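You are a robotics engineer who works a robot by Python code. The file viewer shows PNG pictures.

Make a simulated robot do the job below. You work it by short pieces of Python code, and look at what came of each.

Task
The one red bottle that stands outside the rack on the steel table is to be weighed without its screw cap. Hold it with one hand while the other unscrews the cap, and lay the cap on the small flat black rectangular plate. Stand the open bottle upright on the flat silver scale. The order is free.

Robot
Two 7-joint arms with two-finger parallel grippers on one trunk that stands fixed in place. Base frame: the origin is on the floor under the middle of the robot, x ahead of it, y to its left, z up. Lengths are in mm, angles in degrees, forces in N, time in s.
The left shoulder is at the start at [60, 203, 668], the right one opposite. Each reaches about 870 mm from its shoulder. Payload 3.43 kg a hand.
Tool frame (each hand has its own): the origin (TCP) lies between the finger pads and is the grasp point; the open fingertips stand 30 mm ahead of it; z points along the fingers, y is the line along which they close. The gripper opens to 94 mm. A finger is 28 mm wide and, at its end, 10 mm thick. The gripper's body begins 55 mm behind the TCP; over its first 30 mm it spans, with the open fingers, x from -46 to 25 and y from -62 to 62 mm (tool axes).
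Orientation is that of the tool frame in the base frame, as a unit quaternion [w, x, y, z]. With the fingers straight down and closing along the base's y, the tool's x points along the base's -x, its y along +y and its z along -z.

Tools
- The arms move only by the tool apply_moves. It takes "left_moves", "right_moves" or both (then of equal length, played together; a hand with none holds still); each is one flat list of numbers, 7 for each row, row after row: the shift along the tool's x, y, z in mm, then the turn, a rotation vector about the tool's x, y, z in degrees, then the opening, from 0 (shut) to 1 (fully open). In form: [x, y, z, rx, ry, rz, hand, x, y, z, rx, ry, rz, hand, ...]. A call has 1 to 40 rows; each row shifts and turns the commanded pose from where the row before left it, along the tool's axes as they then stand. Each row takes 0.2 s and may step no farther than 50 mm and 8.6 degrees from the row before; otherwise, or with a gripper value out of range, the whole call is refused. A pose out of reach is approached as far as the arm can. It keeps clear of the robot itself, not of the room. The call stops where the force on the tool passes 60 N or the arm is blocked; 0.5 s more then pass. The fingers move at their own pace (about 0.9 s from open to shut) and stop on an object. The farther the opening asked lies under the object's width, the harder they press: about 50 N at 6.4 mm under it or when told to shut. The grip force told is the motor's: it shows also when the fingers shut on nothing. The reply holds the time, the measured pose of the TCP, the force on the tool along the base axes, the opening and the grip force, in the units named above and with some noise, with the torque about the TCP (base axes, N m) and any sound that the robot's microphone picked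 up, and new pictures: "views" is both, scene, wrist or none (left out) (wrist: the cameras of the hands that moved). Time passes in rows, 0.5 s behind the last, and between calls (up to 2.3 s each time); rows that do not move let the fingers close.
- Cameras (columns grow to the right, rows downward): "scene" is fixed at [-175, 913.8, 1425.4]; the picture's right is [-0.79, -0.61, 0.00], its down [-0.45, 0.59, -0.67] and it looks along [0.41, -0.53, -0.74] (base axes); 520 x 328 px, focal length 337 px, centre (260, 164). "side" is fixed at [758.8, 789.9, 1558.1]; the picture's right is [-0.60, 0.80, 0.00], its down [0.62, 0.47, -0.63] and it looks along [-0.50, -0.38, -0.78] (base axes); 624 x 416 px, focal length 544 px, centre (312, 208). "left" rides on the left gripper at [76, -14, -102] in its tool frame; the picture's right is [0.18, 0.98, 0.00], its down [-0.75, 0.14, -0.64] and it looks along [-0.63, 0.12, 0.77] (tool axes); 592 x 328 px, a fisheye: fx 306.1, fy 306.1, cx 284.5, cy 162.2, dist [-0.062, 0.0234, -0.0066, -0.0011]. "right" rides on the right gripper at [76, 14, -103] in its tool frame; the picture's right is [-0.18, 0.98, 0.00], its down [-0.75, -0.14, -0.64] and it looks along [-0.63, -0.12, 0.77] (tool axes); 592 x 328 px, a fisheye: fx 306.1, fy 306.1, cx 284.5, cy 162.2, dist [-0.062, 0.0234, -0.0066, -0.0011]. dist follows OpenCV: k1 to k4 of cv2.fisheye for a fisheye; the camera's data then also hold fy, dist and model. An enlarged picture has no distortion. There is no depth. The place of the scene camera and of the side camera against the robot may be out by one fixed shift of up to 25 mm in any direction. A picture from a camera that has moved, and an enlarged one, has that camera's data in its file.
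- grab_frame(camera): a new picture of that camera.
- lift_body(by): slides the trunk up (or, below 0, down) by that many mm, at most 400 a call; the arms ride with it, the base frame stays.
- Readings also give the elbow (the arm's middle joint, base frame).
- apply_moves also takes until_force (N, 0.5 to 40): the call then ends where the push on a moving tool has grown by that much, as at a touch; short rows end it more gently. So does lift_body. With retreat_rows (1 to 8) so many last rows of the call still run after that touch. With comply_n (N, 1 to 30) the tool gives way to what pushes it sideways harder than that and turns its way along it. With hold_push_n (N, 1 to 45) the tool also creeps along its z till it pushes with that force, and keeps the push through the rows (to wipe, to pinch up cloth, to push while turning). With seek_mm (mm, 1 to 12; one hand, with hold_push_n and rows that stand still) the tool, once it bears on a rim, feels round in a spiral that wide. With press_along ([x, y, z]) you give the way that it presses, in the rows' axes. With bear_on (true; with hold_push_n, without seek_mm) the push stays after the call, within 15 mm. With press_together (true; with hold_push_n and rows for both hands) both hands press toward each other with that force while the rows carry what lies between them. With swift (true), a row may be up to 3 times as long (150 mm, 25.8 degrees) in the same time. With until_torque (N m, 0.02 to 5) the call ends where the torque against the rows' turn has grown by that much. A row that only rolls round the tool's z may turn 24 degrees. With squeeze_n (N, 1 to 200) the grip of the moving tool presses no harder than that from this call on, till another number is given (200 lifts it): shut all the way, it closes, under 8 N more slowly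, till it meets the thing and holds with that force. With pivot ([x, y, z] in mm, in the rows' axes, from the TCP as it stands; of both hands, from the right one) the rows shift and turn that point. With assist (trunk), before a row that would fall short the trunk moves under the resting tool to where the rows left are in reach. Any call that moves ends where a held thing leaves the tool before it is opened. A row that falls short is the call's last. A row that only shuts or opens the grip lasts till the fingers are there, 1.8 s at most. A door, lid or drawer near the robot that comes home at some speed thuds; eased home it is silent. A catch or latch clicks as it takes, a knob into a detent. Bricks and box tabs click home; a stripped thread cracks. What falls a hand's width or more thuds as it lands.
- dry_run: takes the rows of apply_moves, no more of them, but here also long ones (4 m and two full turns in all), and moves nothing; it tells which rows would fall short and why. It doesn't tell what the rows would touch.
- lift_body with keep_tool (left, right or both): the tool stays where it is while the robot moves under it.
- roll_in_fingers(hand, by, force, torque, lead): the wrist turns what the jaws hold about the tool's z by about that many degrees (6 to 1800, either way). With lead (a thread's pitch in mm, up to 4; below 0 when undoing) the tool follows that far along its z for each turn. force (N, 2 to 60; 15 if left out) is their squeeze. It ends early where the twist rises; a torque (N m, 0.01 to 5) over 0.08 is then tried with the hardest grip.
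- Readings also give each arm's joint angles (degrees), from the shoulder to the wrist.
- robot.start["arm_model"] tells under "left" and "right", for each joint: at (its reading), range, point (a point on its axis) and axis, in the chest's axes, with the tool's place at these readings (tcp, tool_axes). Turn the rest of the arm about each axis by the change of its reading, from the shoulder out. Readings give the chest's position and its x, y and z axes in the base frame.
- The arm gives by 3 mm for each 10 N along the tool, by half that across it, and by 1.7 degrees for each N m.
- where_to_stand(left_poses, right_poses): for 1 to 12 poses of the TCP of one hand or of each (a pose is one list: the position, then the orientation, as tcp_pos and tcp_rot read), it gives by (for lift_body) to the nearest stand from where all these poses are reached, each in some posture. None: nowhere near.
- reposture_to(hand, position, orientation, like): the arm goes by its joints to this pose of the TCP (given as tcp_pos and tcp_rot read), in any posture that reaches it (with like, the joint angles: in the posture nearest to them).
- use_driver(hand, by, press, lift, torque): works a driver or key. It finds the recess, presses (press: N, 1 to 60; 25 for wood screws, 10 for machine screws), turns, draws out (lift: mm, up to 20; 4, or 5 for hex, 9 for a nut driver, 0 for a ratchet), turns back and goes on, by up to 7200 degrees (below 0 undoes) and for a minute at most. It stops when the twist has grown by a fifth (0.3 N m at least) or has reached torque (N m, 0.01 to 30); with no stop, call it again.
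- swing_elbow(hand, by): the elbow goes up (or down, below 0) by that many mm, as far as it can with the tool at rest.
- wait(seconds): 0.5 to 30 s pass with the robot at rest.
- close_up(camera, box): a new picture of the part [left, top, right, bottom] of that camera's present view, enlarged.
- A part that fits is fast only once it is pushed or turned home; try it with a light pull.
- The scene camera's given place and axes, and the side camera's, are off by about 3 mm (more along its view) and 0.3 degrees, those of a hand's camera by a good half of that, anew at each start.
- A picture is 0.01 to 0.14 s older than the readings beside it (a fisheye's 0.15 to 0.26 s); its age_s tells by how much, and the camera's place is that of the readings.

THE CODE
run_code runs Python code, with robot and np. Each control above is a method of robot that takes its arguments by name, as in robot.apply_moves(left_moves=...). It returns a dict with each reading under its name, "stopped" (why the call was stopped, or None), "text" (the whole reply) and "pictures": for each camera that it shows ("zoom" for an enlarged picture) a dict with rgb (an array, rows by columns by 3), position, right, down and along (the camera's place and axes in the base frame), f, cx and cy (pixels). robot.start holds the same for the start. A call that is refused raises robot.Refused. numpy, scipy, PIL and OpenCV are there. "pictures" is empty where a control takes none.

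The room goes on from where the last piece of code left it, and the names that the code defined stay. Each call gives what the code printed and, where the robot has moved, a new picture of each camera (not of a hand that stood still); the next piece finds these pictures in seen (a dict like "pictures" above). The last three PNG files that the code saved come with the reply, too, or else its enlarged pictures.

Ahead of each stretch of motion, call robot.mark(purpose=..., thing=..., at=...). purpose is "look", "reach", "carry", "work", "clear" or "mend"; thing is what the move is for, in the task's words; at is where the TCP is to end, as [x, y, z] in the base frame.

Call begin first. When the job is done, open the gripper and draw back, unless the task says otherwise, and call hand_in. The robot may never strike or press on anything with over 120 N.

Request:
begin()

```text
The code runs in /workdir/runs/start0.
t: 0.0
left_tcp_pos: [66.9, 488.9, 961.7]
left_tcp_rot: [-0.001, -0.001, 1.0, -0.001]
left_ft_force: [-0.1, -0.1, 0.3]
left_wrist_torque: [-0.01, 0.0, 0.01]
left_grip_width: 94.0
left_grip_force: 0.1
left_joint angles: [85.5, -24.9, -0.3, 72.3, -1.7, 112.6, -86.8]
left_elbow: [50.5, 210.7, 1012.5]
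right_tcp_pos: [310.2, 44.5, 963.4]
right_tcp_rot: [0.0, 0.0, 1.0, -0.001]
right_ft_force: [0.5, 0.0, 0.1]
right_wrist_torque: [-0.03, -0.03, 0.06]
right_grip_width: 93.9
right_grip_force: 0.0
right_joint angles: [-63.5, 22.7, -8.6, 58.7, -8.9, 115.2, 52.4]
right_elbow: [137.8, -170.3, 1002.5]
trunk travel left (down, up): [-223.0, 27.0]
chest position: [1.4, 0.5, 667.2]
chest axes: [[1.0, 0.0, -0.0009], [0.0, 1.0, -0.0011], [0.0009, 0.0011, 1.0]]
at 0 s; pictures: scene, right, left, side
```

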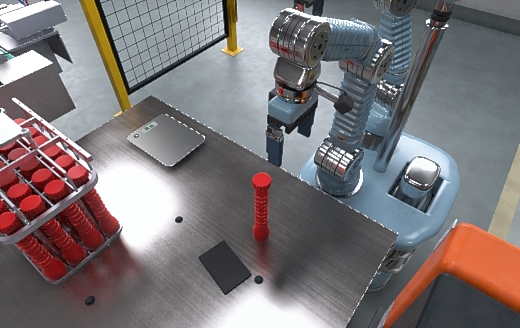

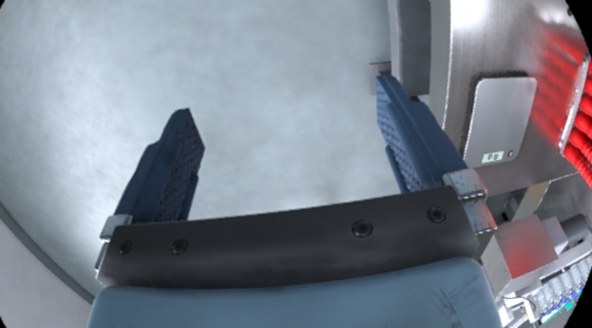

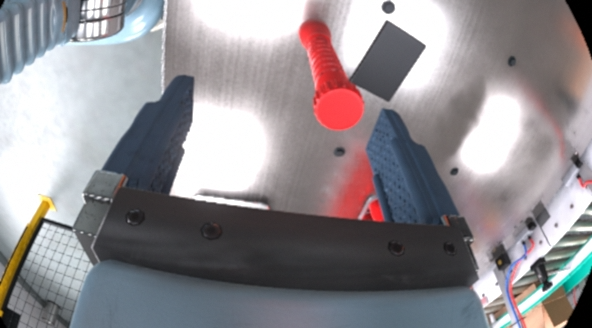

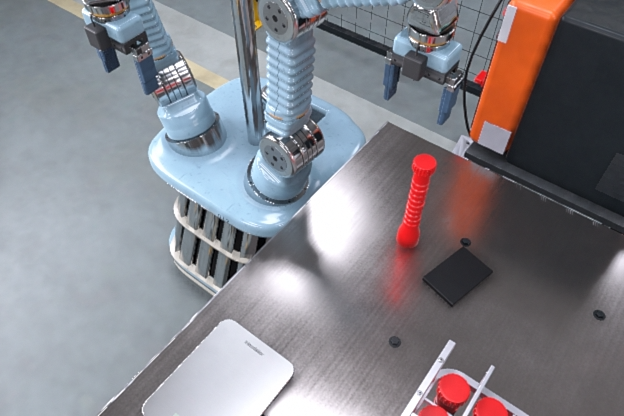

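```python
import json
s=robot.start
print(s.keys())
for k,v in s['pictures'].items():
    print(k,{a:(b if a!='rgb' else b.shape) for a,b in v.items()})
print(json.dumps(s['arm_model'],default=lambda x: np.asarray(x).tolist()))
from PIL import Image
for k in ['scene','side','left']:
    im=Image.fromarray(s['pictures'][k]['rgb']); im.resize((im.width*2,im.height*2),Image.LANCZOS).save(k+'2.png')
```

```text
dict_keys(['stopped', 'text', 't', 'left_tcp_pos', 'left_tcp_rot', 'left_ft_force', 'left_wrist_torque', 'left_grip_width', 'left_grip_force', 'left_joint angles', 'left_elbow', 'right_tcp_pos', 'right_tcp_rot', 'right_ft_force', 'right_wrist_torque', 'right_grip_width', 'right_grip_force', 'right_joint angles', 'right_elbow', 'trunk travel left (down, up)', 'chest position', 'chest axes', 'pictures', 'arm_model'])
scene {'position': array([-175. ,  913.8, 1425.4]), 'right': array([-0.7917, -0.6109,  0.    ]), 'down': array([-0.4539,  0.5883, -0.6693]), 'along': array([ 0.4089, -0.5299, -0.743 ]), 'f': 337.0, 'cx': 260.0, 'cy': 164.0, 'age_s': 0.067, 'rgb': (328, 520, 3)}
right {'position': array([ 233.5,   57.8, 1066.2]), 'right': array([ 1.839e-01,  9.830e-01, -9.000e-04]), 'down': array([ 0.7534, -0.1403,  0.6424]), 'along': array([ 0.6314, -0.1188, -0.7663]), 'f': 306.1, 'cx': 284.5, 'cy': 162.2, 'fy': 306.1, 'dist': array([-0.062 ,  0.0234, -0.0066, -0.0011]), 'model': 'fisheye', 'age_s': 0.175, 'rgb': (328, 592, 3)}
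left {'position': array([  -8.8,  475. , 1063.8]), 'right': array([-1.845e-01,  9.828e-01, -1.000e-04]), 'down': array([0.7526, 0.1413, 0.643 ]), 'along': array([ 0.632 ,  0.1186, -0.7658]), 'f': 306.1, 'cx': 284.5, 'cy': 162.2, 'fy': 306.1, 'dist': array([-0.062 ,  0.0234, -0.0066, -0.0011]), 'model': 'fisheye', 'age_s': 0.242, 'rgb': (328, 592, 3)}
side {'position': array([ 758.8,  789.9, 1558.1]), 'right': array([-0.6042,  0.7968,  0.    ]), 'down': array([ 0.6218,  0.4715, -0.6253]), 'along': array([-0.4983, -0.3779, -0.7804]), 'f': 544.4, 'cx': 312.0, 'cy': 208.0, 'age_s': 0.069, 'rgb': (416, 624, 3)}
{"left": {"at": [85.55, -24.9, -0.29, 72.28, -1.68, 112.61, -86.76], "range": [[-129.0, 129.0], [-84.0, 118.0], [-147.0, 147.0], [2.0, 147.0], [-164.0, 164.0], [-115.0, 115.0], [-172.0, 172.0]], "point": [[59.5, 146.7, -150.8], [59.4, 202.1, 1.3], [55.9, 193.4, 103.9], [50.2, 209.4, 346.3], [53.6, 288.8, 419.0], [64.8, 487.3, 502.1], [64.9, 487.4, 432.1]], "axis": [[-0.0009, 0.3419, 0.9398], [-0.997, 0.073, -0.0275], [0.0336, 0.0844, -0.9959], [-0.9973, 0.068, -0.0279], [-0.052, -0.9213, -0.3855], [-0.9984, 0.0567, -0.0009], [-0.0009, -0.0011, 1.0]], "slides": [false, false, false, false, false, false, false], "tcp": [65.0, 487.5, 297.1], "tool_axes": [[-1.0, 0.0001, -0.0009], [0.0001, 1.0, 0.0011], [0.0009, 0.0011, -1.0]]}, "right": {"at": [-63.52, 22.7, -8.61, 58.68, -8.87, 115.16, 52.43], "range": [[-129.0, 129.0], [-84.0, 118.0], [-147.0, 147.0], [2.0, 147.0], [-164.0, 164.0], [-115.0, 115.0], [-172.0, 172.0]], "point": [[59.5, -147.9, -151.1], [59.4, -203.5, 0.9], [77.0, -202.8, 102.3], [137.9, -170.6, 335.4], [188.8, -113.5, 411.3], [307.5, 41.0, 503.2], [307.6, 41.1, 433.2]], "axis": [[0.0009, 0.3439, -0.939], [-0.8952, 0.4187, 0.1525], [0.1712, 0.0071, 0.9852],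 [-0.8236, 0.5499, 0.1391], [0.551, 0.7172, 0.4267], [-0.7929, 0.6093, -0.0004], [0.0013, 0.0011, -1.0]], "slides": [false, false, false, false, false, false, false], "tcp": [307.8, 41.2, 298.2], "tool_axes": [[-1.0, -0.0004, -0.0013], [-0.0004, 1.0, 0.0011], [0.0013, 0.0011, -1.0]]}}
at 0 s; pictures: scene2.png, side2.png, left2.png
```

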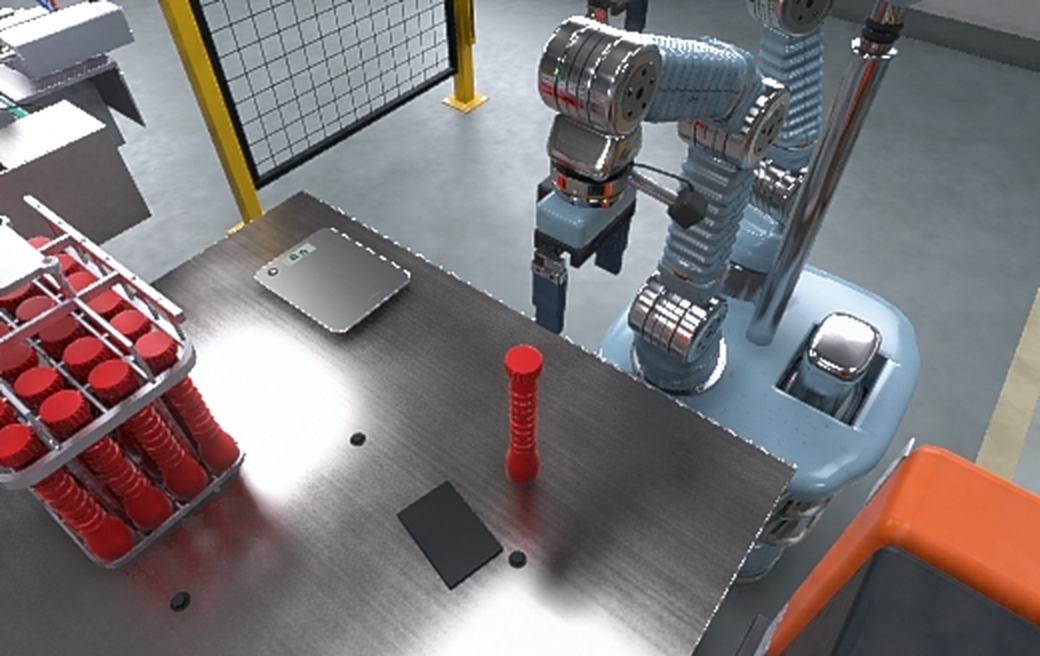

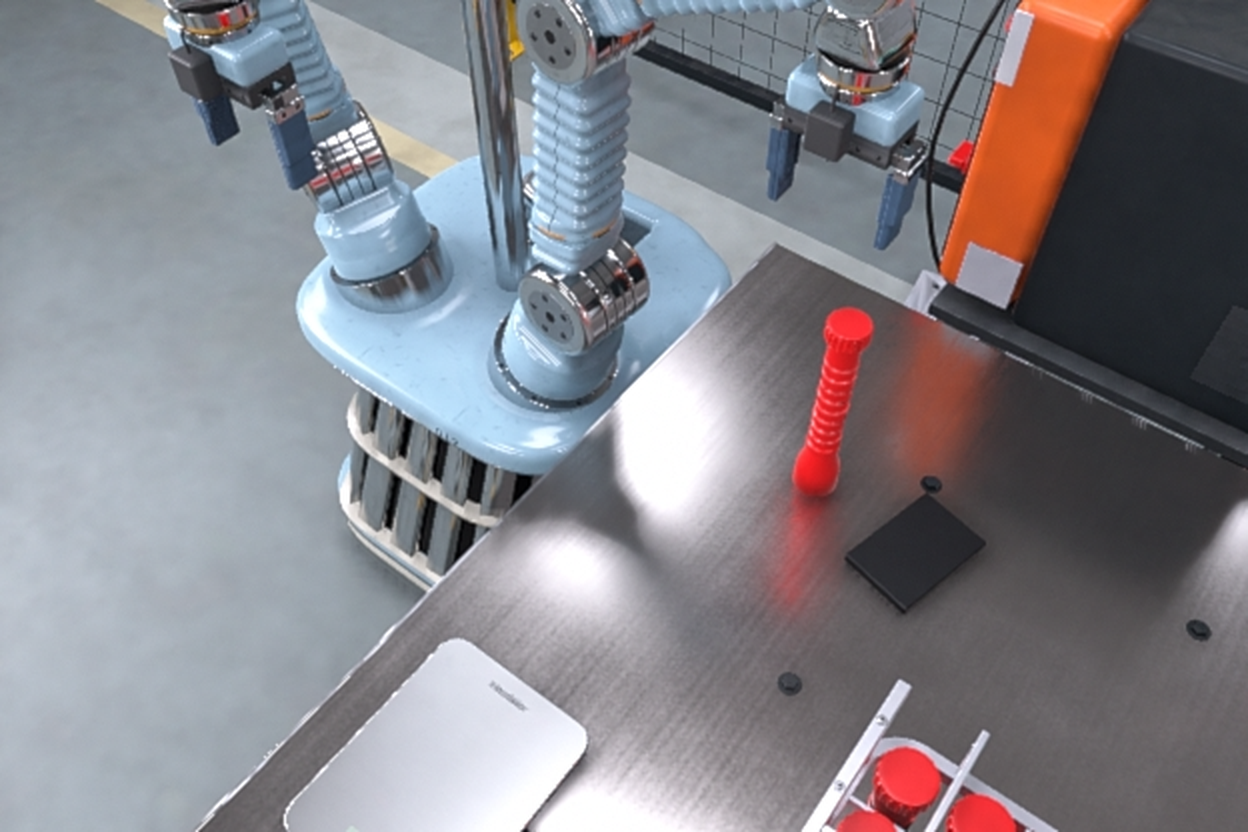

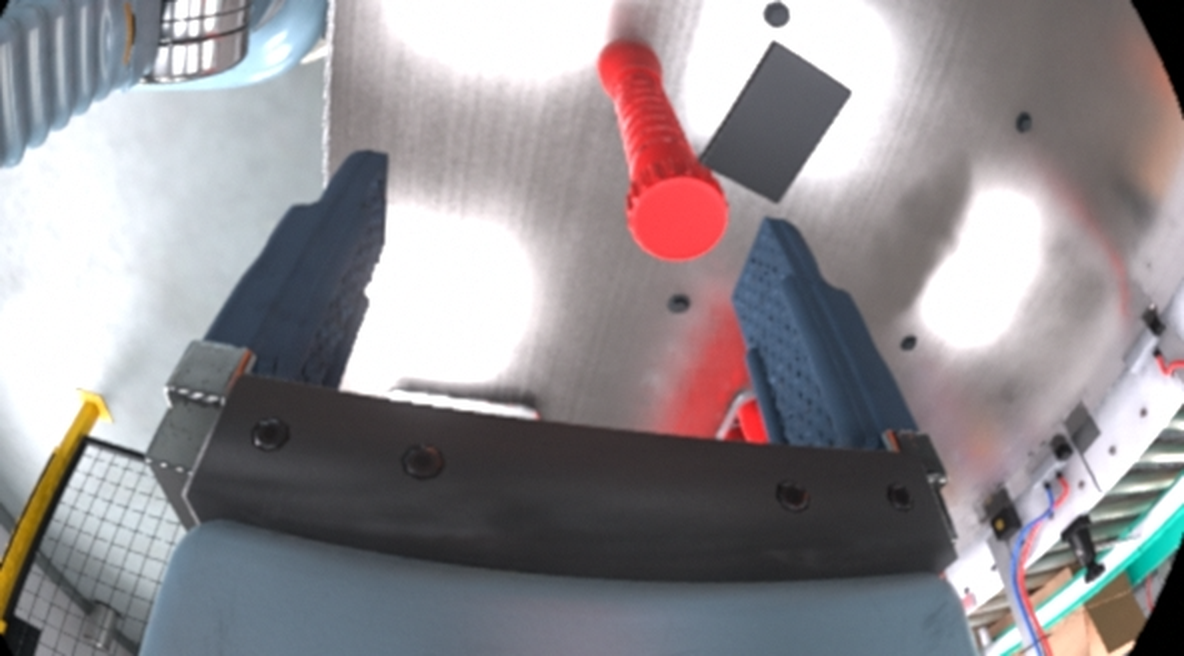

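```python
Z={}
def cu(name,cam,box):
    r=robot.close_up(camera=cam,box=box)
    p=r['pictures']['zoom']; Z[name]=p
    Image.fromarray(p['rgb']).save(name+'.png')
    print(name,{a:(b if a!='rgb' else b.shape) for a,b in p.items()})
    return p
cu('b_scene','scene',[215,162,305,252])
cu('b_side','side',[360,145,470,255])
cu('b_left','left',[265,5,405,145])
```

```text
b_scene {'position': array([-175. ,  913.8, 1425.4]), 'right': array([-0.7917, -0.6109,  0.    ]), 'down': array([-0.4539,  0.5883, -0.6693]), 'along': array([ 0.4089, -0.5299, -0.743 ]), 'f': 1228.1, 'cx': 260.0, 'cy': 7.3, 'age_s': 0.067, 'rgb': (328, 520, 3)}
b_side {'position': array([ 758.8,  789.9, 1558.1]), 'right': array([-0.6042,  0.7968,  0.    ]), 'down': array([ 0.6218,  0.4715, -0.6253]), 'along': array([-0.4983, -0.3779, -0.7804]), 'f': 2058.8, 'cx': -77.5, 'cy': 238.3, 'age_s': 0.069, 'rgb': (416, 624, 3)}
b_left {'position': array([  -8.8,  475. , 1063.8]), 'right': array([-1.845e-01,  9.828e-01, -1.000e-04]), 'down': array([0.7526, 0.1413, 0.643 ]), 'along': array([ 0.632 ,  0.1186, -0.7658]), 'f': 1051.7, 'cx': 83.9, 'cy': 651.0, 'age_s': 0.242, 'rgb': (592, 592, 3)}
at 0 s; pictures: b_scene.png, b_side.png, b_left.png
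```

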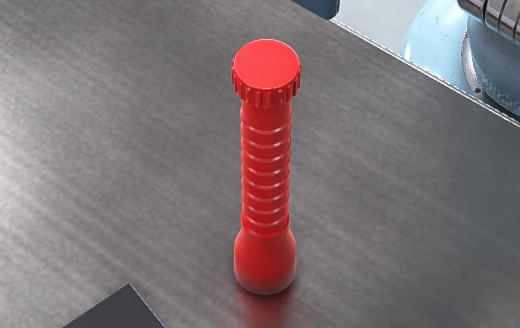

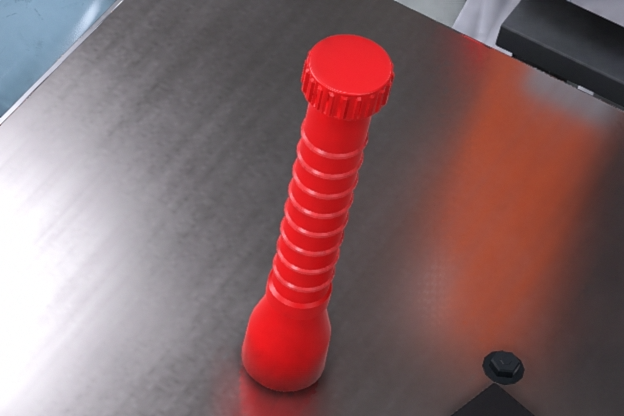

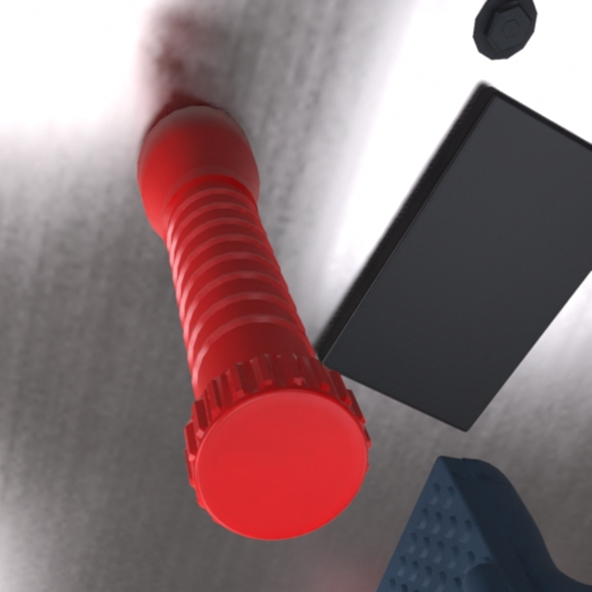

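```python
cu('p_scene','scene',[165,205,285,305])
cu('p_side','side',[380,225,520,355])
cu('p_left','left',[320,0,440,170])
```

```text
p_scene {'position': array([-175. ,  913.8, 1425.4]), 'right': array([-0.7917, -0.6109,  0.    ]), 'down': array([-0.4539,  0.5883, -0.6693]), 'along': array([ 0.4089, -0.5299, -0.743 ]), 'f': 1105.3, 'cx': 374.8, 'cy': -134.5, 'age_s': 0.067, 'rgb': (328, 520, 3)}
p_side {'position': array([ 758.8,  789.9, 1558.1]), 'right': array([-0.6042,  0.7968,  0.    ]), 'down': array([ 0.6218,  0.4715, -0.6253]), 'along': array([-0.4983, -0.3779, -0.7804]), 'f': 1742.0, 'cx': -129.6, 'cy': -54.4, 'age_s': 0.069, 'rgb': (416, 624, 3)}
p_left {'position': array([  -8.8,  475. , 1063.8]), 'right': array([-1.845e-01,  9.828e-01, -1.000e-04]), 'down': array([0.7526, 0.1413, 0.643 ]), 'along': array([ 0.632 ,  0.1186, -0.7658]), 'f': 834.4, 'cx': -25.2, 'cy': 567.9, 'age_s': 0.242, 'rgb': (592, 592, 3)}
at 0 s; pictures: p_scene.png, p_side.png, p_left.png
```

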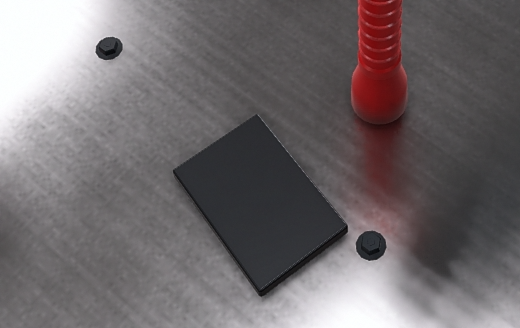

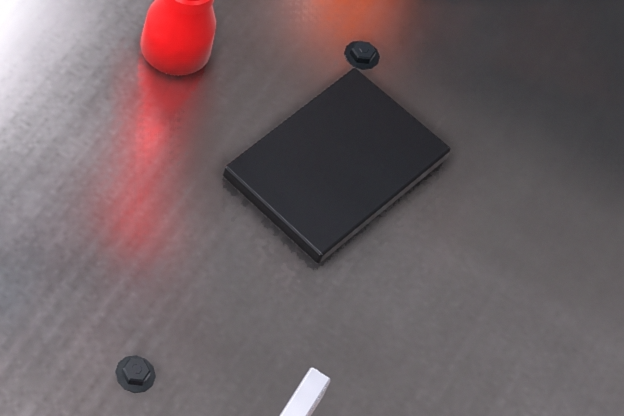

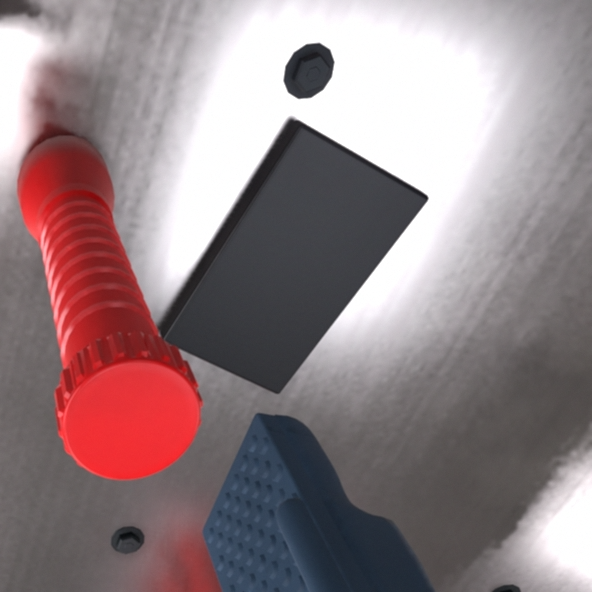

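```python
cu('s_scene','scene',[110,95,220,175])
cu('s_side','side',[130,300,310,416])
cu('s_right','right',[440,55,560,185])
```

```text
s_scene {'position': array([-175. ,  913.8, 1425.4]), 'right': array([-0.7917, -0.6109,  0.    ]), 'down': array([-0.4539,  0.5883, -0.6693]), 'along': array([ 0.4089, -0.5299, -0.743 ]), 'f': 1381.6, 'cx': 649.5, 'cy': 282.9, 'age_s': 0.067, 'rgb': (328, 520, 3)}
s_side {'position': array([ 758.8,  789.9, 1558.1]), 'right': array([-0.6042,  0.7968,  0.    ]), 'down': array([ 0.6218,  0.4715, -0.6253]), 'along': array([-0.4983, -0.3779, -0.7804]), 'f': 1887.2, 'cx': 630.9, 'cy': -305.1, 'age_s': 0.069, 'rgb': (416, 624, 3)}
s_right {'position': array([ 233.5,   57.8, 1066.2]), 'right': array([ 1.839e-01,  9.830e-01, -9.000e-04]), 'down': array([ 0.7534, -0.1403,  0.6424]), 'along': array([ 0.6314, -0.1188, -0.7663]), 'f': 637.9, 'cx': -362.7, 'cy': 445.3, 'age_s': 0.175, 'rgb': (592, 592, 3)}
at 0 s; pictures: s_scene.png, s_side.png, s_right.png
```

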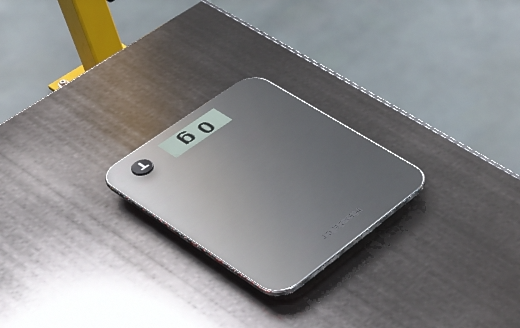

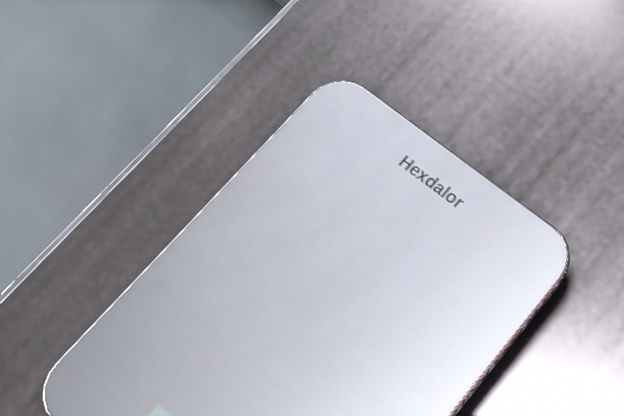

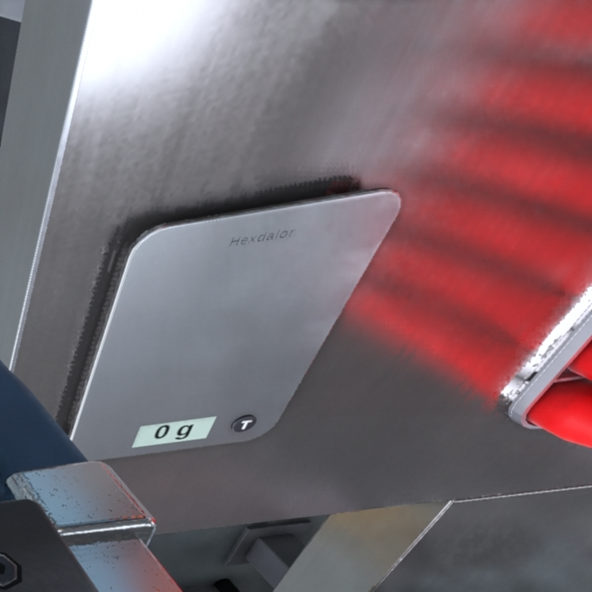

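```python
from scipy.optimize import least_squares
from scipy.spatial.transform import Rotation as Rot
import cv2
def ray(p,u,v):
    if p.get('model')=='fisheye':
        K=np.array([[p['f'],0,p['cx']],[0,p['fy'],p['cy']],[0,0,1]])
        x,y=cv2.fisheye.undistortPoints(np.array([[[u,v]]],float),K,np.array(p['dist'])).ravel()
    else:
        x,y=(u-p['cx'])/p['f'],(v-p['cy'])/p['f']
    d=p['right']*x+p['down']*y+p['along']
    return np.array(p['position'],float),d/np.linalg.norm(d)
def proj(p,X,sh=np.zeros(3)):
    d=np.asarray(X,float)-(p['position']+sh)
    x,y,z=d@p['right'],d@p['down'],d@p['along']
    if p.get('model')=='fisheye':
        r=np.hypot(x,y); th=np.arctan2(r,z); k=p['dist']
        td=th*(1+k[0]*th**2+k[1]*th**4+k[2]*th**6+k[3]*th**8)
        return np.stack([p['cx']+p['f']*td*x/r,p['cy']+p['f']*td*y/r],-1)
    return np.stack([p['cx']+p['f']*x/z,p['cy']+p['f']*y/z],-1)
def tri(rs):
    A=np.zeros((3,3));b=np.zeros(3)
    for o,d in rs:
        M=np.eye(3)-np.outer(d,d);A+=M;b+=M@o
    X=np.linalg.solve(A,b)
    return X,[round(np.linalg.norm(np.cross(X-o,d)),1) for o,d in rs]
obs={
'cap':{'b_scene':(266,64),'b_side':(349,65),'b_left':(281,465)},
'A':{'p_scene':(257,114),'p_side':(225,167),'p_left':(165,339)},
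'B':{'p_scene':(347,227),'p_side':(355,69),'p_left':(298,121)},
'C':{'p_scene':(260,291),'p_side':(450,149),'p_left':(428,198)},
'D':{'p_scene':(174,171),'p_side':(320,255),'p_left':(278,393)},
'bolt1':{'p_scene':(371,242),'p_side':(362,52),'p_left':(313,74)},
'bolt2':{'p_scene':(109,45),'p_side':(135,371),'p_left':(129,542)},
'T':{'s_scene':(142,166),'s_right':(244,425)},
'd1':{'s_scene':(157,143),'s_right':(205,438)},
'd2':{'s_scene':(217,108),'s_right':(132,447)},
'd3':{'s_scene':(233,121),'s_right':(140,426),'s_side':(157,405)},
'd4':{'s_scene':(174,158),'s_right':(217,417)},
'hex':{'s_scene':(341,224),'s_right':(262,238),'s_side':(431,181)},
}
for k,o in obs.items():
    print(k,*tri([ray(Z[n],*uv) for n,uv in o.items()]))
    if sum(n.endswith(('scene','side')) for n in o)==2:
        print('    fixed only',*tri([ray(Z[n],*uv) for n,uv in o.items() if n.endswith(('scene','side'))]))
names=list(obs)
def ba(shared):
    def f(x):
        sh={'scene':x[0:3]+x[3:6],'side':x[0:3]+x[6:9]}
        r=list(x[0:3]/15)+list(x[3:9]/(4 if shared else 15))
        for i,k in enumerate(names):
            X=x[9+3*i:12+3*i]
            for n,uv in obs[k].items():
                o,d=ray(Z[n],*uv); o=o+sh.get(n.split('_')[1],0)
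                r+=list(np.cross(X-o,d)/1.0)
        return r
    x0=np.concatenate([np.zeros(9)]+[tri([ray(Z[n],*uv) for n,uv in obs[k].items()])[0] for k in names])
    res=least_squares(f,x0)
    print('cost',res.cost,'shift',res.x[:9].round(1))
    for i,k in enumerate(names): print(k,res.x[9+3*i:12+3*i].round(1))
    return res.x
xa=ba(True); xb=ba(False)
```

```text
cap [104.94443544 542.98946837 854.06873189] [np.float64(3.5), np.float64(2.5), np.float64(3.0)]
    fixed only [106.84873995 544.78358791 857.29827456] [np.float64(1.9), np.float64(1.9)]
A [171.69292591 618.19387371 626.44133682] [np.float64(3.1), np.float64(2.9), np.float64(2.9)]
    fixed only [173.16169004 619.95246971 630.48542538] [np.float64(1.9), np.float64(1.9)]
B [ 55.39168916 646.65898178 623.93755064] [np.float64(3.2), np.float64(4.3), np.float64(3.9)]
    fixed only [ 57.19589316 649.45517351 629.40872762] [np.float64(2.1), np.float64(2.1)]
C [ 75.33628115 723.56436667 625.87729247] [np.float64(2.7), np.float64(3.4), np.float64(2.8)]
    fixed only [ 76.67861501 725.12285421 630.06828758] [np.float64(2.0), np.float64(2.0)]
D [190.89753182 694.41558606 625.69184391] [np.float64(2.4), np.float64(3.0), np.float64(2.4)]
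    fixed only [191.68737182 695.82924242 629.2817005 ] [np.float64(1.9), np.float64(1.9)]
bolt1 [ 36.0602709  644.36293203 620.30697583] [np.float64(2.6), np.float64(3.2), np.float64(2.3)]
    fixed only [ 37.53314778 645.7379634  623.29249066] [np.float64(2.3), np.float64(2.3)]
bolt2 [318.67147803 644.24375946 619.88235626] [np.float64(3.4), np.float64(3.2), np.float64(2.8)]
    fixed only [319.53179293 645.74432571 624.10761454] [np.float64(2.3), np.float64(2.3)]
T [665.34008137 507.66301008 637.83309761] [np.float64(4.5), np.float64(4.5)]
d1 [677.32101458 481.85608354 637.00484737] [np.float64(5.6), np.float64(5.6)]
d2 [674.16368715 420.85877441 637.27086052] [np.float64(4.0), np.float64(4.0)]
d3 [654.87518057 423.35513463 632.82296428] [np.float64(4.5), np.float64(4.5), np.float64(2.0)]
    fixed only [656.15687481 424.1884817  636.70661478] [np.float64(2.2), np.float64(2.2)]
d4 [654.19887854 483.94292734 635.52555771] [np.float64(4.7), np.float64(4.7)]
hex [489.02152316 453.66388528 634.66017362] [np.float64(4.5), np.float64(4.3), np.float64(1.9)]
    fixed only [490.64568653 455.2127122  639.03865817] [np.float64(1.9), np.float64(1.9)]
cost 7.077540368564016 shift [ -4.   -4.9 -10.7   3.3   1.2  -0.8  -3.6  -1.6   0.1]
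cap [103.9 542.  850.6]
A [169.7 616.4 625.2]
B [ 54.1 644.8 622.4]
C [ 73.8 721.  625.2]
D [188.6 692.  625.1]
bolt1 [ 34.9 642.5 618.8]
bolt2 [315.3 642.2 619.5]
T [661.8 507.  635.1]
d1 [673.8 481.3 634.1]
d2 [670.9 420.6 634.2]
d3 [649.5 422.2 631.7]
d4 [650.8 483.5 632.6]
hex [485.1 452.6 633.2]
cost 6.043422722955968 shift [-2.9 -3.9 -7.5  2.5 -0.7 -4.4 -5.5 -3.2 -3.1]
cap [103.6 541.7 851.2]
A [169.4 616.1 626.2]
B [ 54.  644.4 623.5]
C [ 73.7 720.5 626.2]
D [188.2 691.5 626. ]
bolt1 [ 34.8 642.1 619.8]
bolt2 [314.8 641.8 620.4]
T [661.3 506.5 635.5]
d1 [673.3 480.8 634.6]
d2 [670.4 420.2 634.6]
d3 [648.9 421.8 632.3]
d4 [650.3 483.  633.1]
hex [484.6 452.2 633.8]
at 0 s; pictures: none, as the robot has not moved
```

```python
SH={'scene':xa[0:3]+xa[3:6],'side':xa[0:3]+xa[6:9],'left':np.zeros(3),'right':np.zeros(3)}
cu('c_side','side',[390,140,460,210]); cu('c_scene','scene',[235,160,290,215]); cu('c_left','left',[295,60,385,150])
from PIL import ImageDraw
def circ(c,r,z,n=90):
    t=np.linspace(0,2*np.pi,n); return np.stack([c[0]+r*np.cos(t),c[1]+r*np.sin(t),np.full(n,z)],-1)
def overlay(name,curves,sc=2,p=None,sh=None,out=None):
    p=p or Z[name]; sh=SH[name.split('_')[1]] if sh is None else sh
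    im=Image.fromarray(p['rgb']); im=im.resize((im.width*sc,im.height*sc),Image.LANCZOS); d=ImageDraw.Draw(im)
    for cv in curves:
        uv=proj(p,cv,sh)*sc
        for u,v in uv: d.ellipse([u-.8,v-.8,u+.8,v+.8],fill=(0,255,0))
    im.save(out or ('o_'+name+'.png'))
c=(103.9,542.0)
cs=[circ(c,20.5,850.6),circ(c,22,832.6)]
for n in ['c_side','c_scene','c_left']: overlay(n,cs)
```

```text
c_side {'position': array([ 758.8,  789.9, 1558.1]), 'right': array([-0.6042,  0.7968,  0.    ]), 'down': array([ 0.6218,  0.4715, -0.6253]), 'along': array([-0.4983, -0.3779, -0.7804]), 'f': 3235.2, 'cx': -359.5, 'cy': 404.1, 'age_s': 0.069, 'rgb': (416, 624, 3)}
c_scene {'position': array([-175. ,  913.8, 1425.4]), 'right': array([-0.7917, -0.6109,  0.    ]), 'down': array([-0.4539,  0.5883, -0.6693]), 'along': array([ 0.4089, -0.5299, -0.743 ]), 'f': 2009.6, 'cx': 245.1, 'cy': 23.9, 'age_s': 0.067, 'rgb': (328, 520, 3)}
c_left {'position': array([  -8.8,  475. , 1063.8]), 'right': array([-1.845e-01,  9.828e-01, -1.000e-04]), 'down': array([0.7526, 0.1413, 0.643 ]), 'along': array([ 0.632 ,  0.1186, -0.7658]), 'f': 1815.2, 'cx': -62.2, 'cy': 664.0, 'age_s': 0.242, 'rgb': (592, 592, 3)}
at 0 s; pictures: o_c_side.png, o_c_scene.png, o_c_left.png
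```

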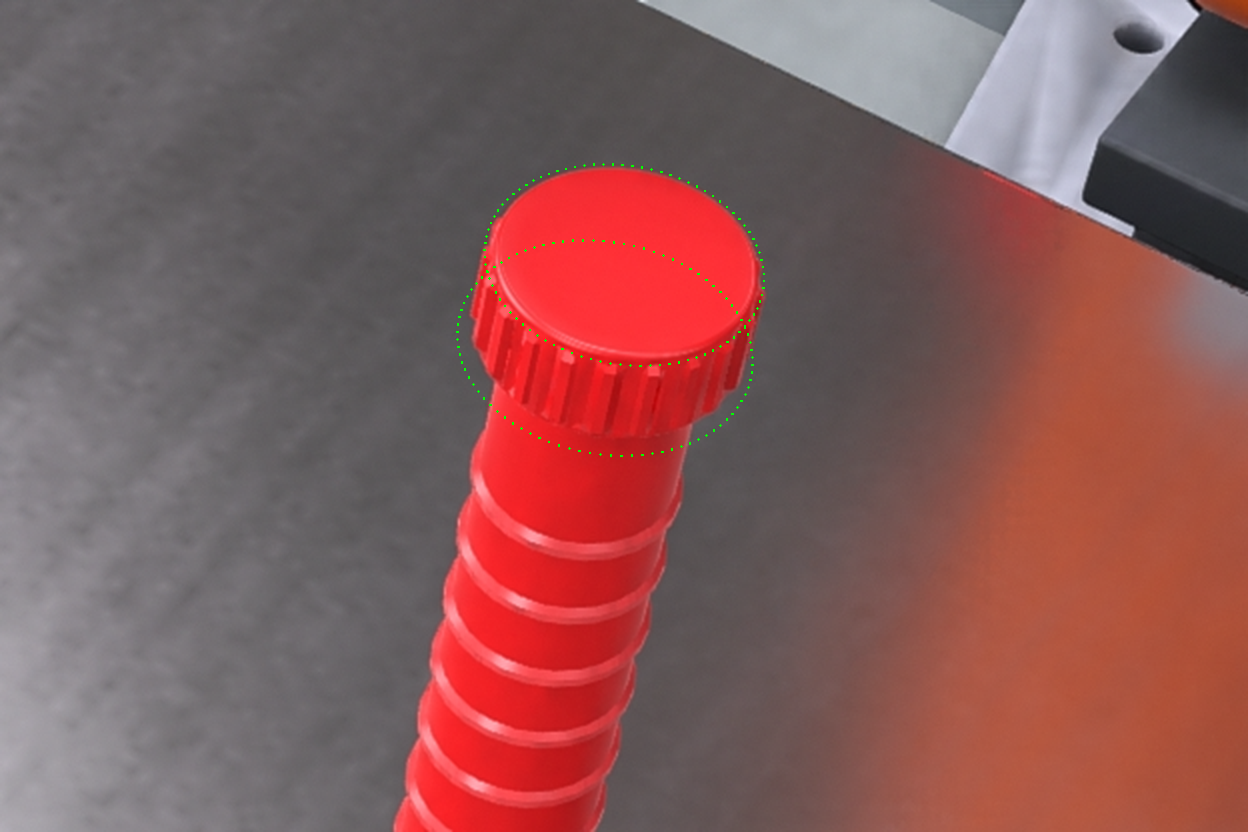

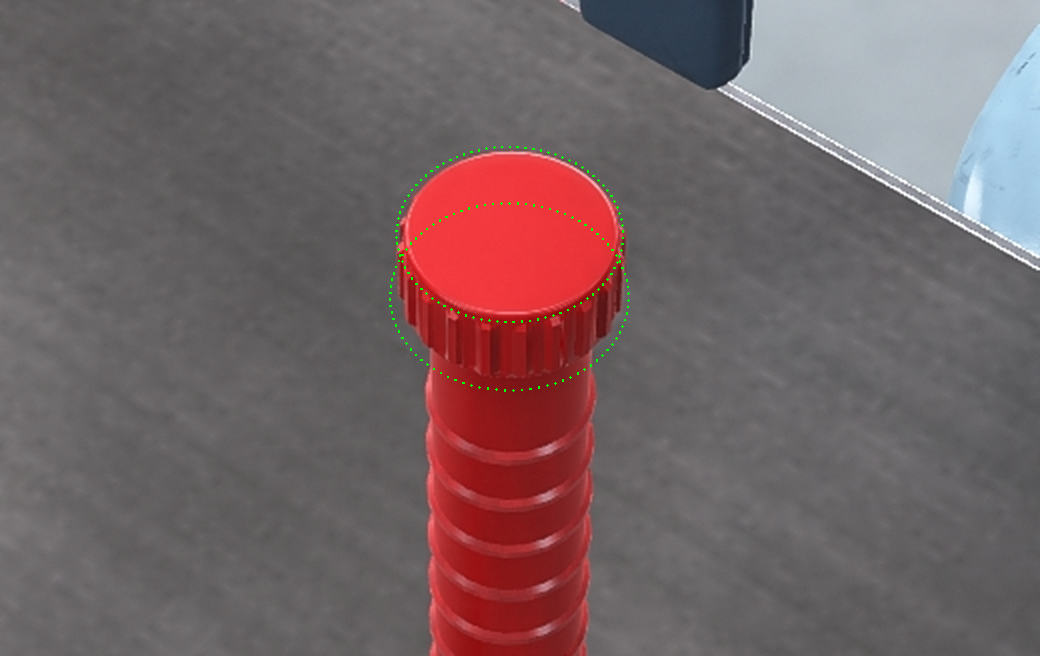

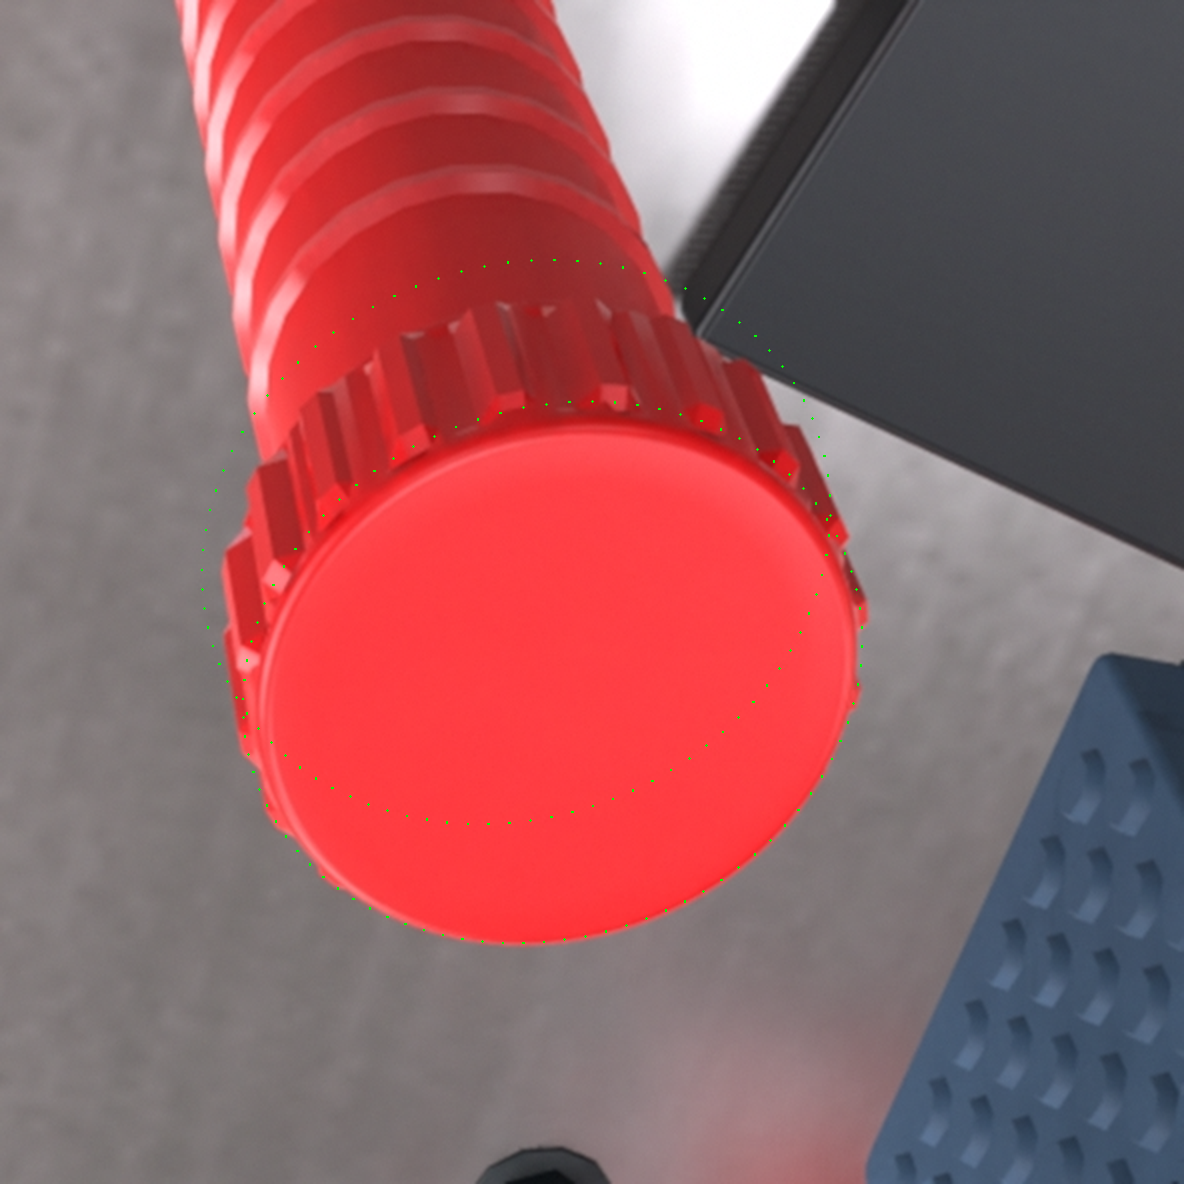

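```python
def Rq(q): return Rot.from_quat([q[1],q[2],q[3],q[0]])
def qR(R): x=R.as_quat(); return [float(x[3]),float(x[0]),float(x[1]),float(x[2])]
def seg(a,b,n=12): return np.linspace(a,b,n)
def fingers(P,R,w):
    out=[]
    for s_ in (-1,1):
        y0,y1=s_*w/2,s_*(w/2+10)
        pts=[[-14,y0,30],[14,y0,30],[14,y1,30],[-14,y1,30],[-14,y0,30]]
        for a,b in zip(pts[:-1],pts[1:]): out.append(seg(a,b))
        out.append(seg([-14,y0,30],[-14,y0,0]));out.append(seg([14,y0,30],[14,y0,0]))
    return [R.apply(o)+np.array(P) for o in out]
cu('f_side','side',[372,50,472,135]); cu('f_scene','scene',[250,105,330,180]); cu('f_left','left',[130,55,440,200])
F=fingers(s['left_tcp_pos'],Rq(s['left_tcp_rot']),94)
for n in ['f_side','f_scene','f_left']: overlay(n,F)
```

```text
f_side {'position': array([ 758.8,  789.9, 1558.1]), 'right': array([-0.6042,  0.7968,  0.    ]), 'down': array([ 0.6218,  0.4715, -0.6253]), 'along': array([-0.4983, -0.3779, -0.7804]), 'f': 2664.3, 'cx': -226.4, 'cy': 773.3, 'age_s': 0.069, 'rgb': (416, 624, 3)}
f_scene {'position': array([-175. ,  913.8, 1425.4]), 'right': array([-0.7917, -0.6109,  0.    ]), 'down': array([-0.4539,  0.5883, -0.6693]), 'along': array([ 0.4089, -0.5299, -0.743 ]), 'f': 1473.7, 'cx': 128.8, 'cy': 258.0, 'age_s': 0.067, 'rgb': (328, 520, 3)}
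f_left {'position': array([  -8.8,  475. , 1063.8]), 'right': array([-1.845e-01,  9.828e-01, -1.000e-04]), 'down': array([0.7526, 0.1413, 0.643 ]), 'along': array([ 0.632 ,  0.1186, -0.7658]), 'f': 494.6, 'cx': 294.6, 'cy': 363.9, 'age_s': 0.242, 'rgb': (592, 592, 3)}
at 0 s; pictures: o_f_side.png, o_f_scene.png, o_f_left.png
```

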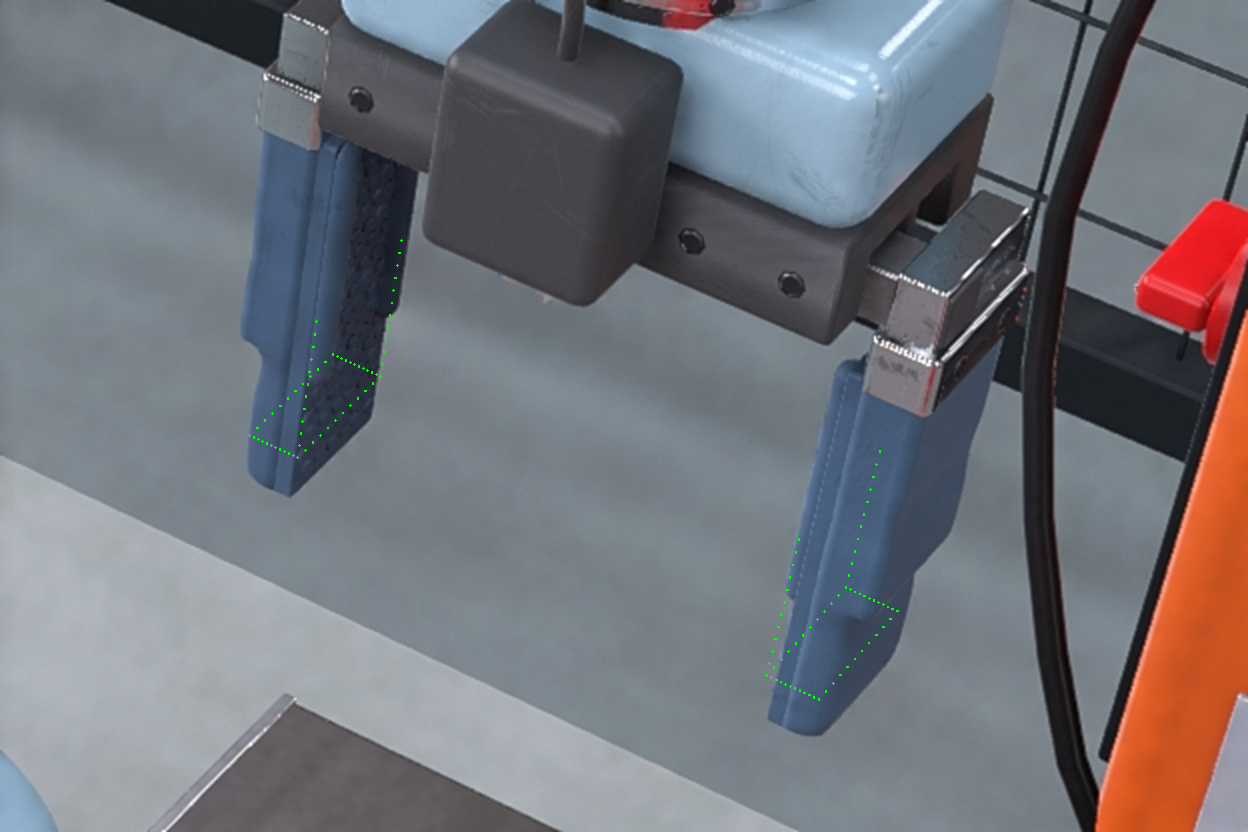

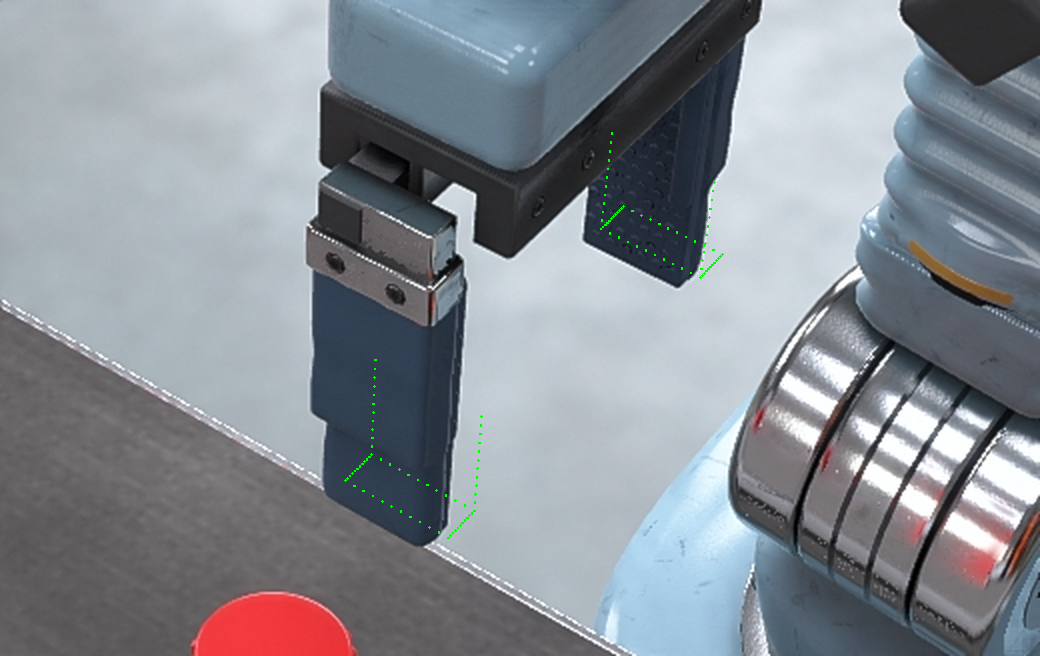

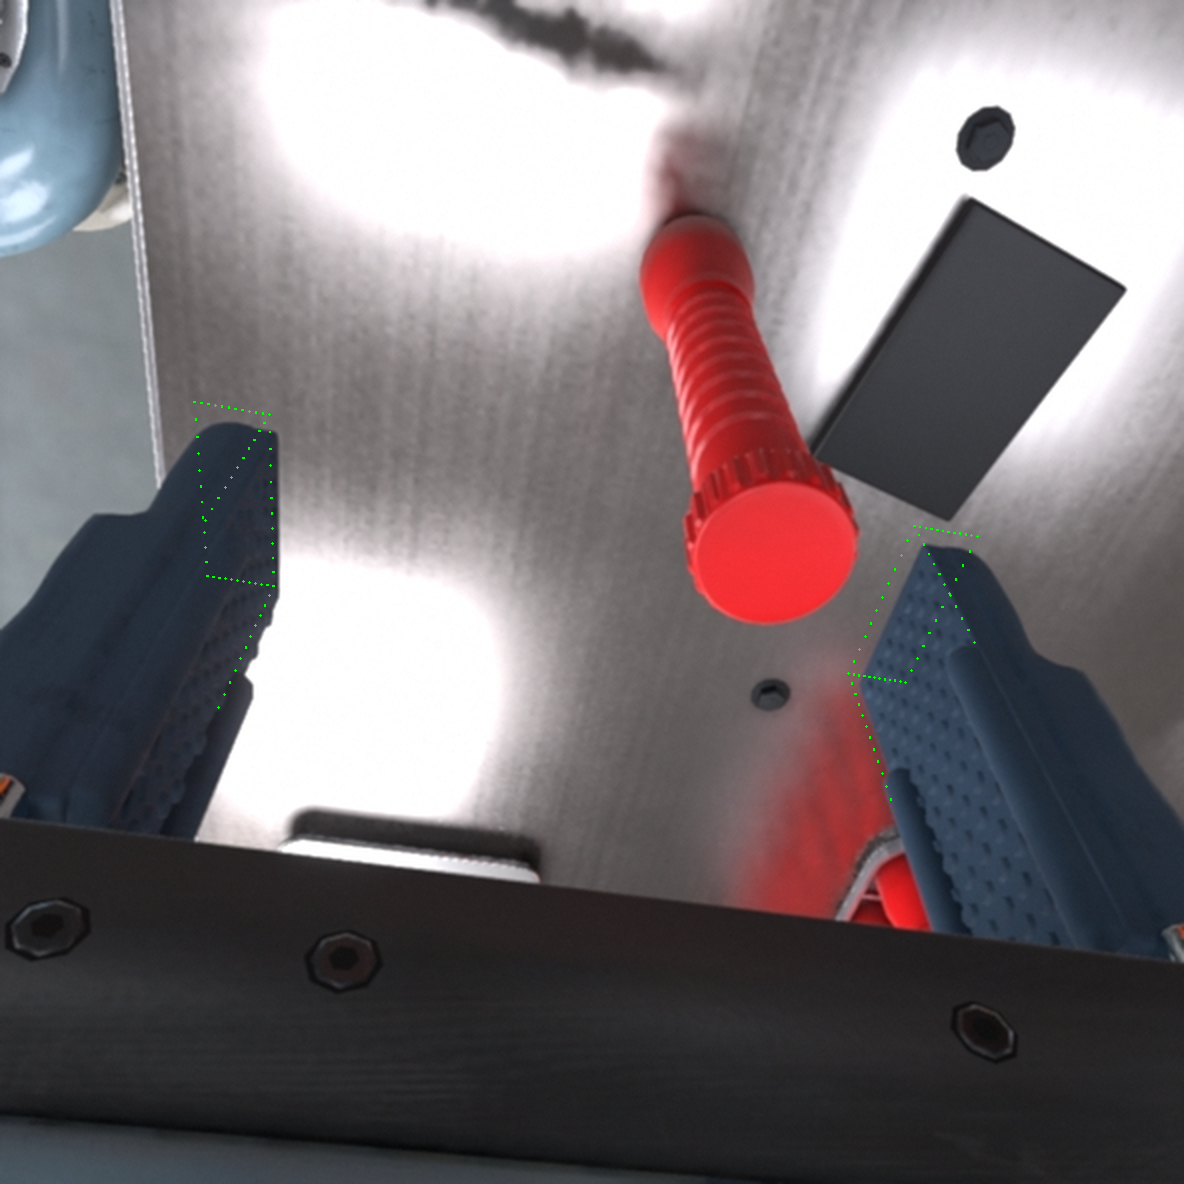

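```python
cu('g_side','side',[80,20,180,105]); cu('g_right','right',[140,55,450,200]); cu('k_side','side',[375,200,440,260])
F=fingers(s['right_tcp_pos'],Rq(s['right_tcp_rot']),94)
for n in ['g_side','g_right']: overlay(n,F)
overlay('k_side',[])
```

```text
g_side {'position': array([ 758.8,  789.9, 1558.1]), 'right': array([-0.6042,  0.7968,  0.    ]), 'down': array([ 0.6218,  0.4715, -0.6253]), 'along': array([-0.4983, -0.3779, -0.7804]), 'f': 2664.3, 'cx': 1202.7, 'cy': 920.1, 'age_s': 0.069, 'rgb': (416, 624, 3)}
g_right {'position': array([ 233.5,   57.8, 1066.2]), 'right': array([ 1.839e-01,  9.830e-01, -9.000e-04]), 'down': array([ 0.7534, -0.1403,  0.6424]), 'along': array([ 0.6314, -0.1188, -0.7663]), 'f': 493.7, 'cx': 270.6, 'cy': 364.9, 'age_s': 0.175, 'rgb': (592, 592, 3)}
k_side {'position': array([ 758.8,  789.9, 1558.1]), 'right': array([-0.6042,  0.7968,  0.    ]), 'down': array([ 0.6218,  0.4715, -0.6253]), 'along': array([-0.4983, -0.3779, -0.7804]), 'f': 3774.4, 'cx': -350.1, 'cy': 55.5, 'age_s': 0.069, 'rgb': (416, 624, 3)}
at 0 s; pictures: o_g_side.png, o_g_right.png, o_k_side.png
```

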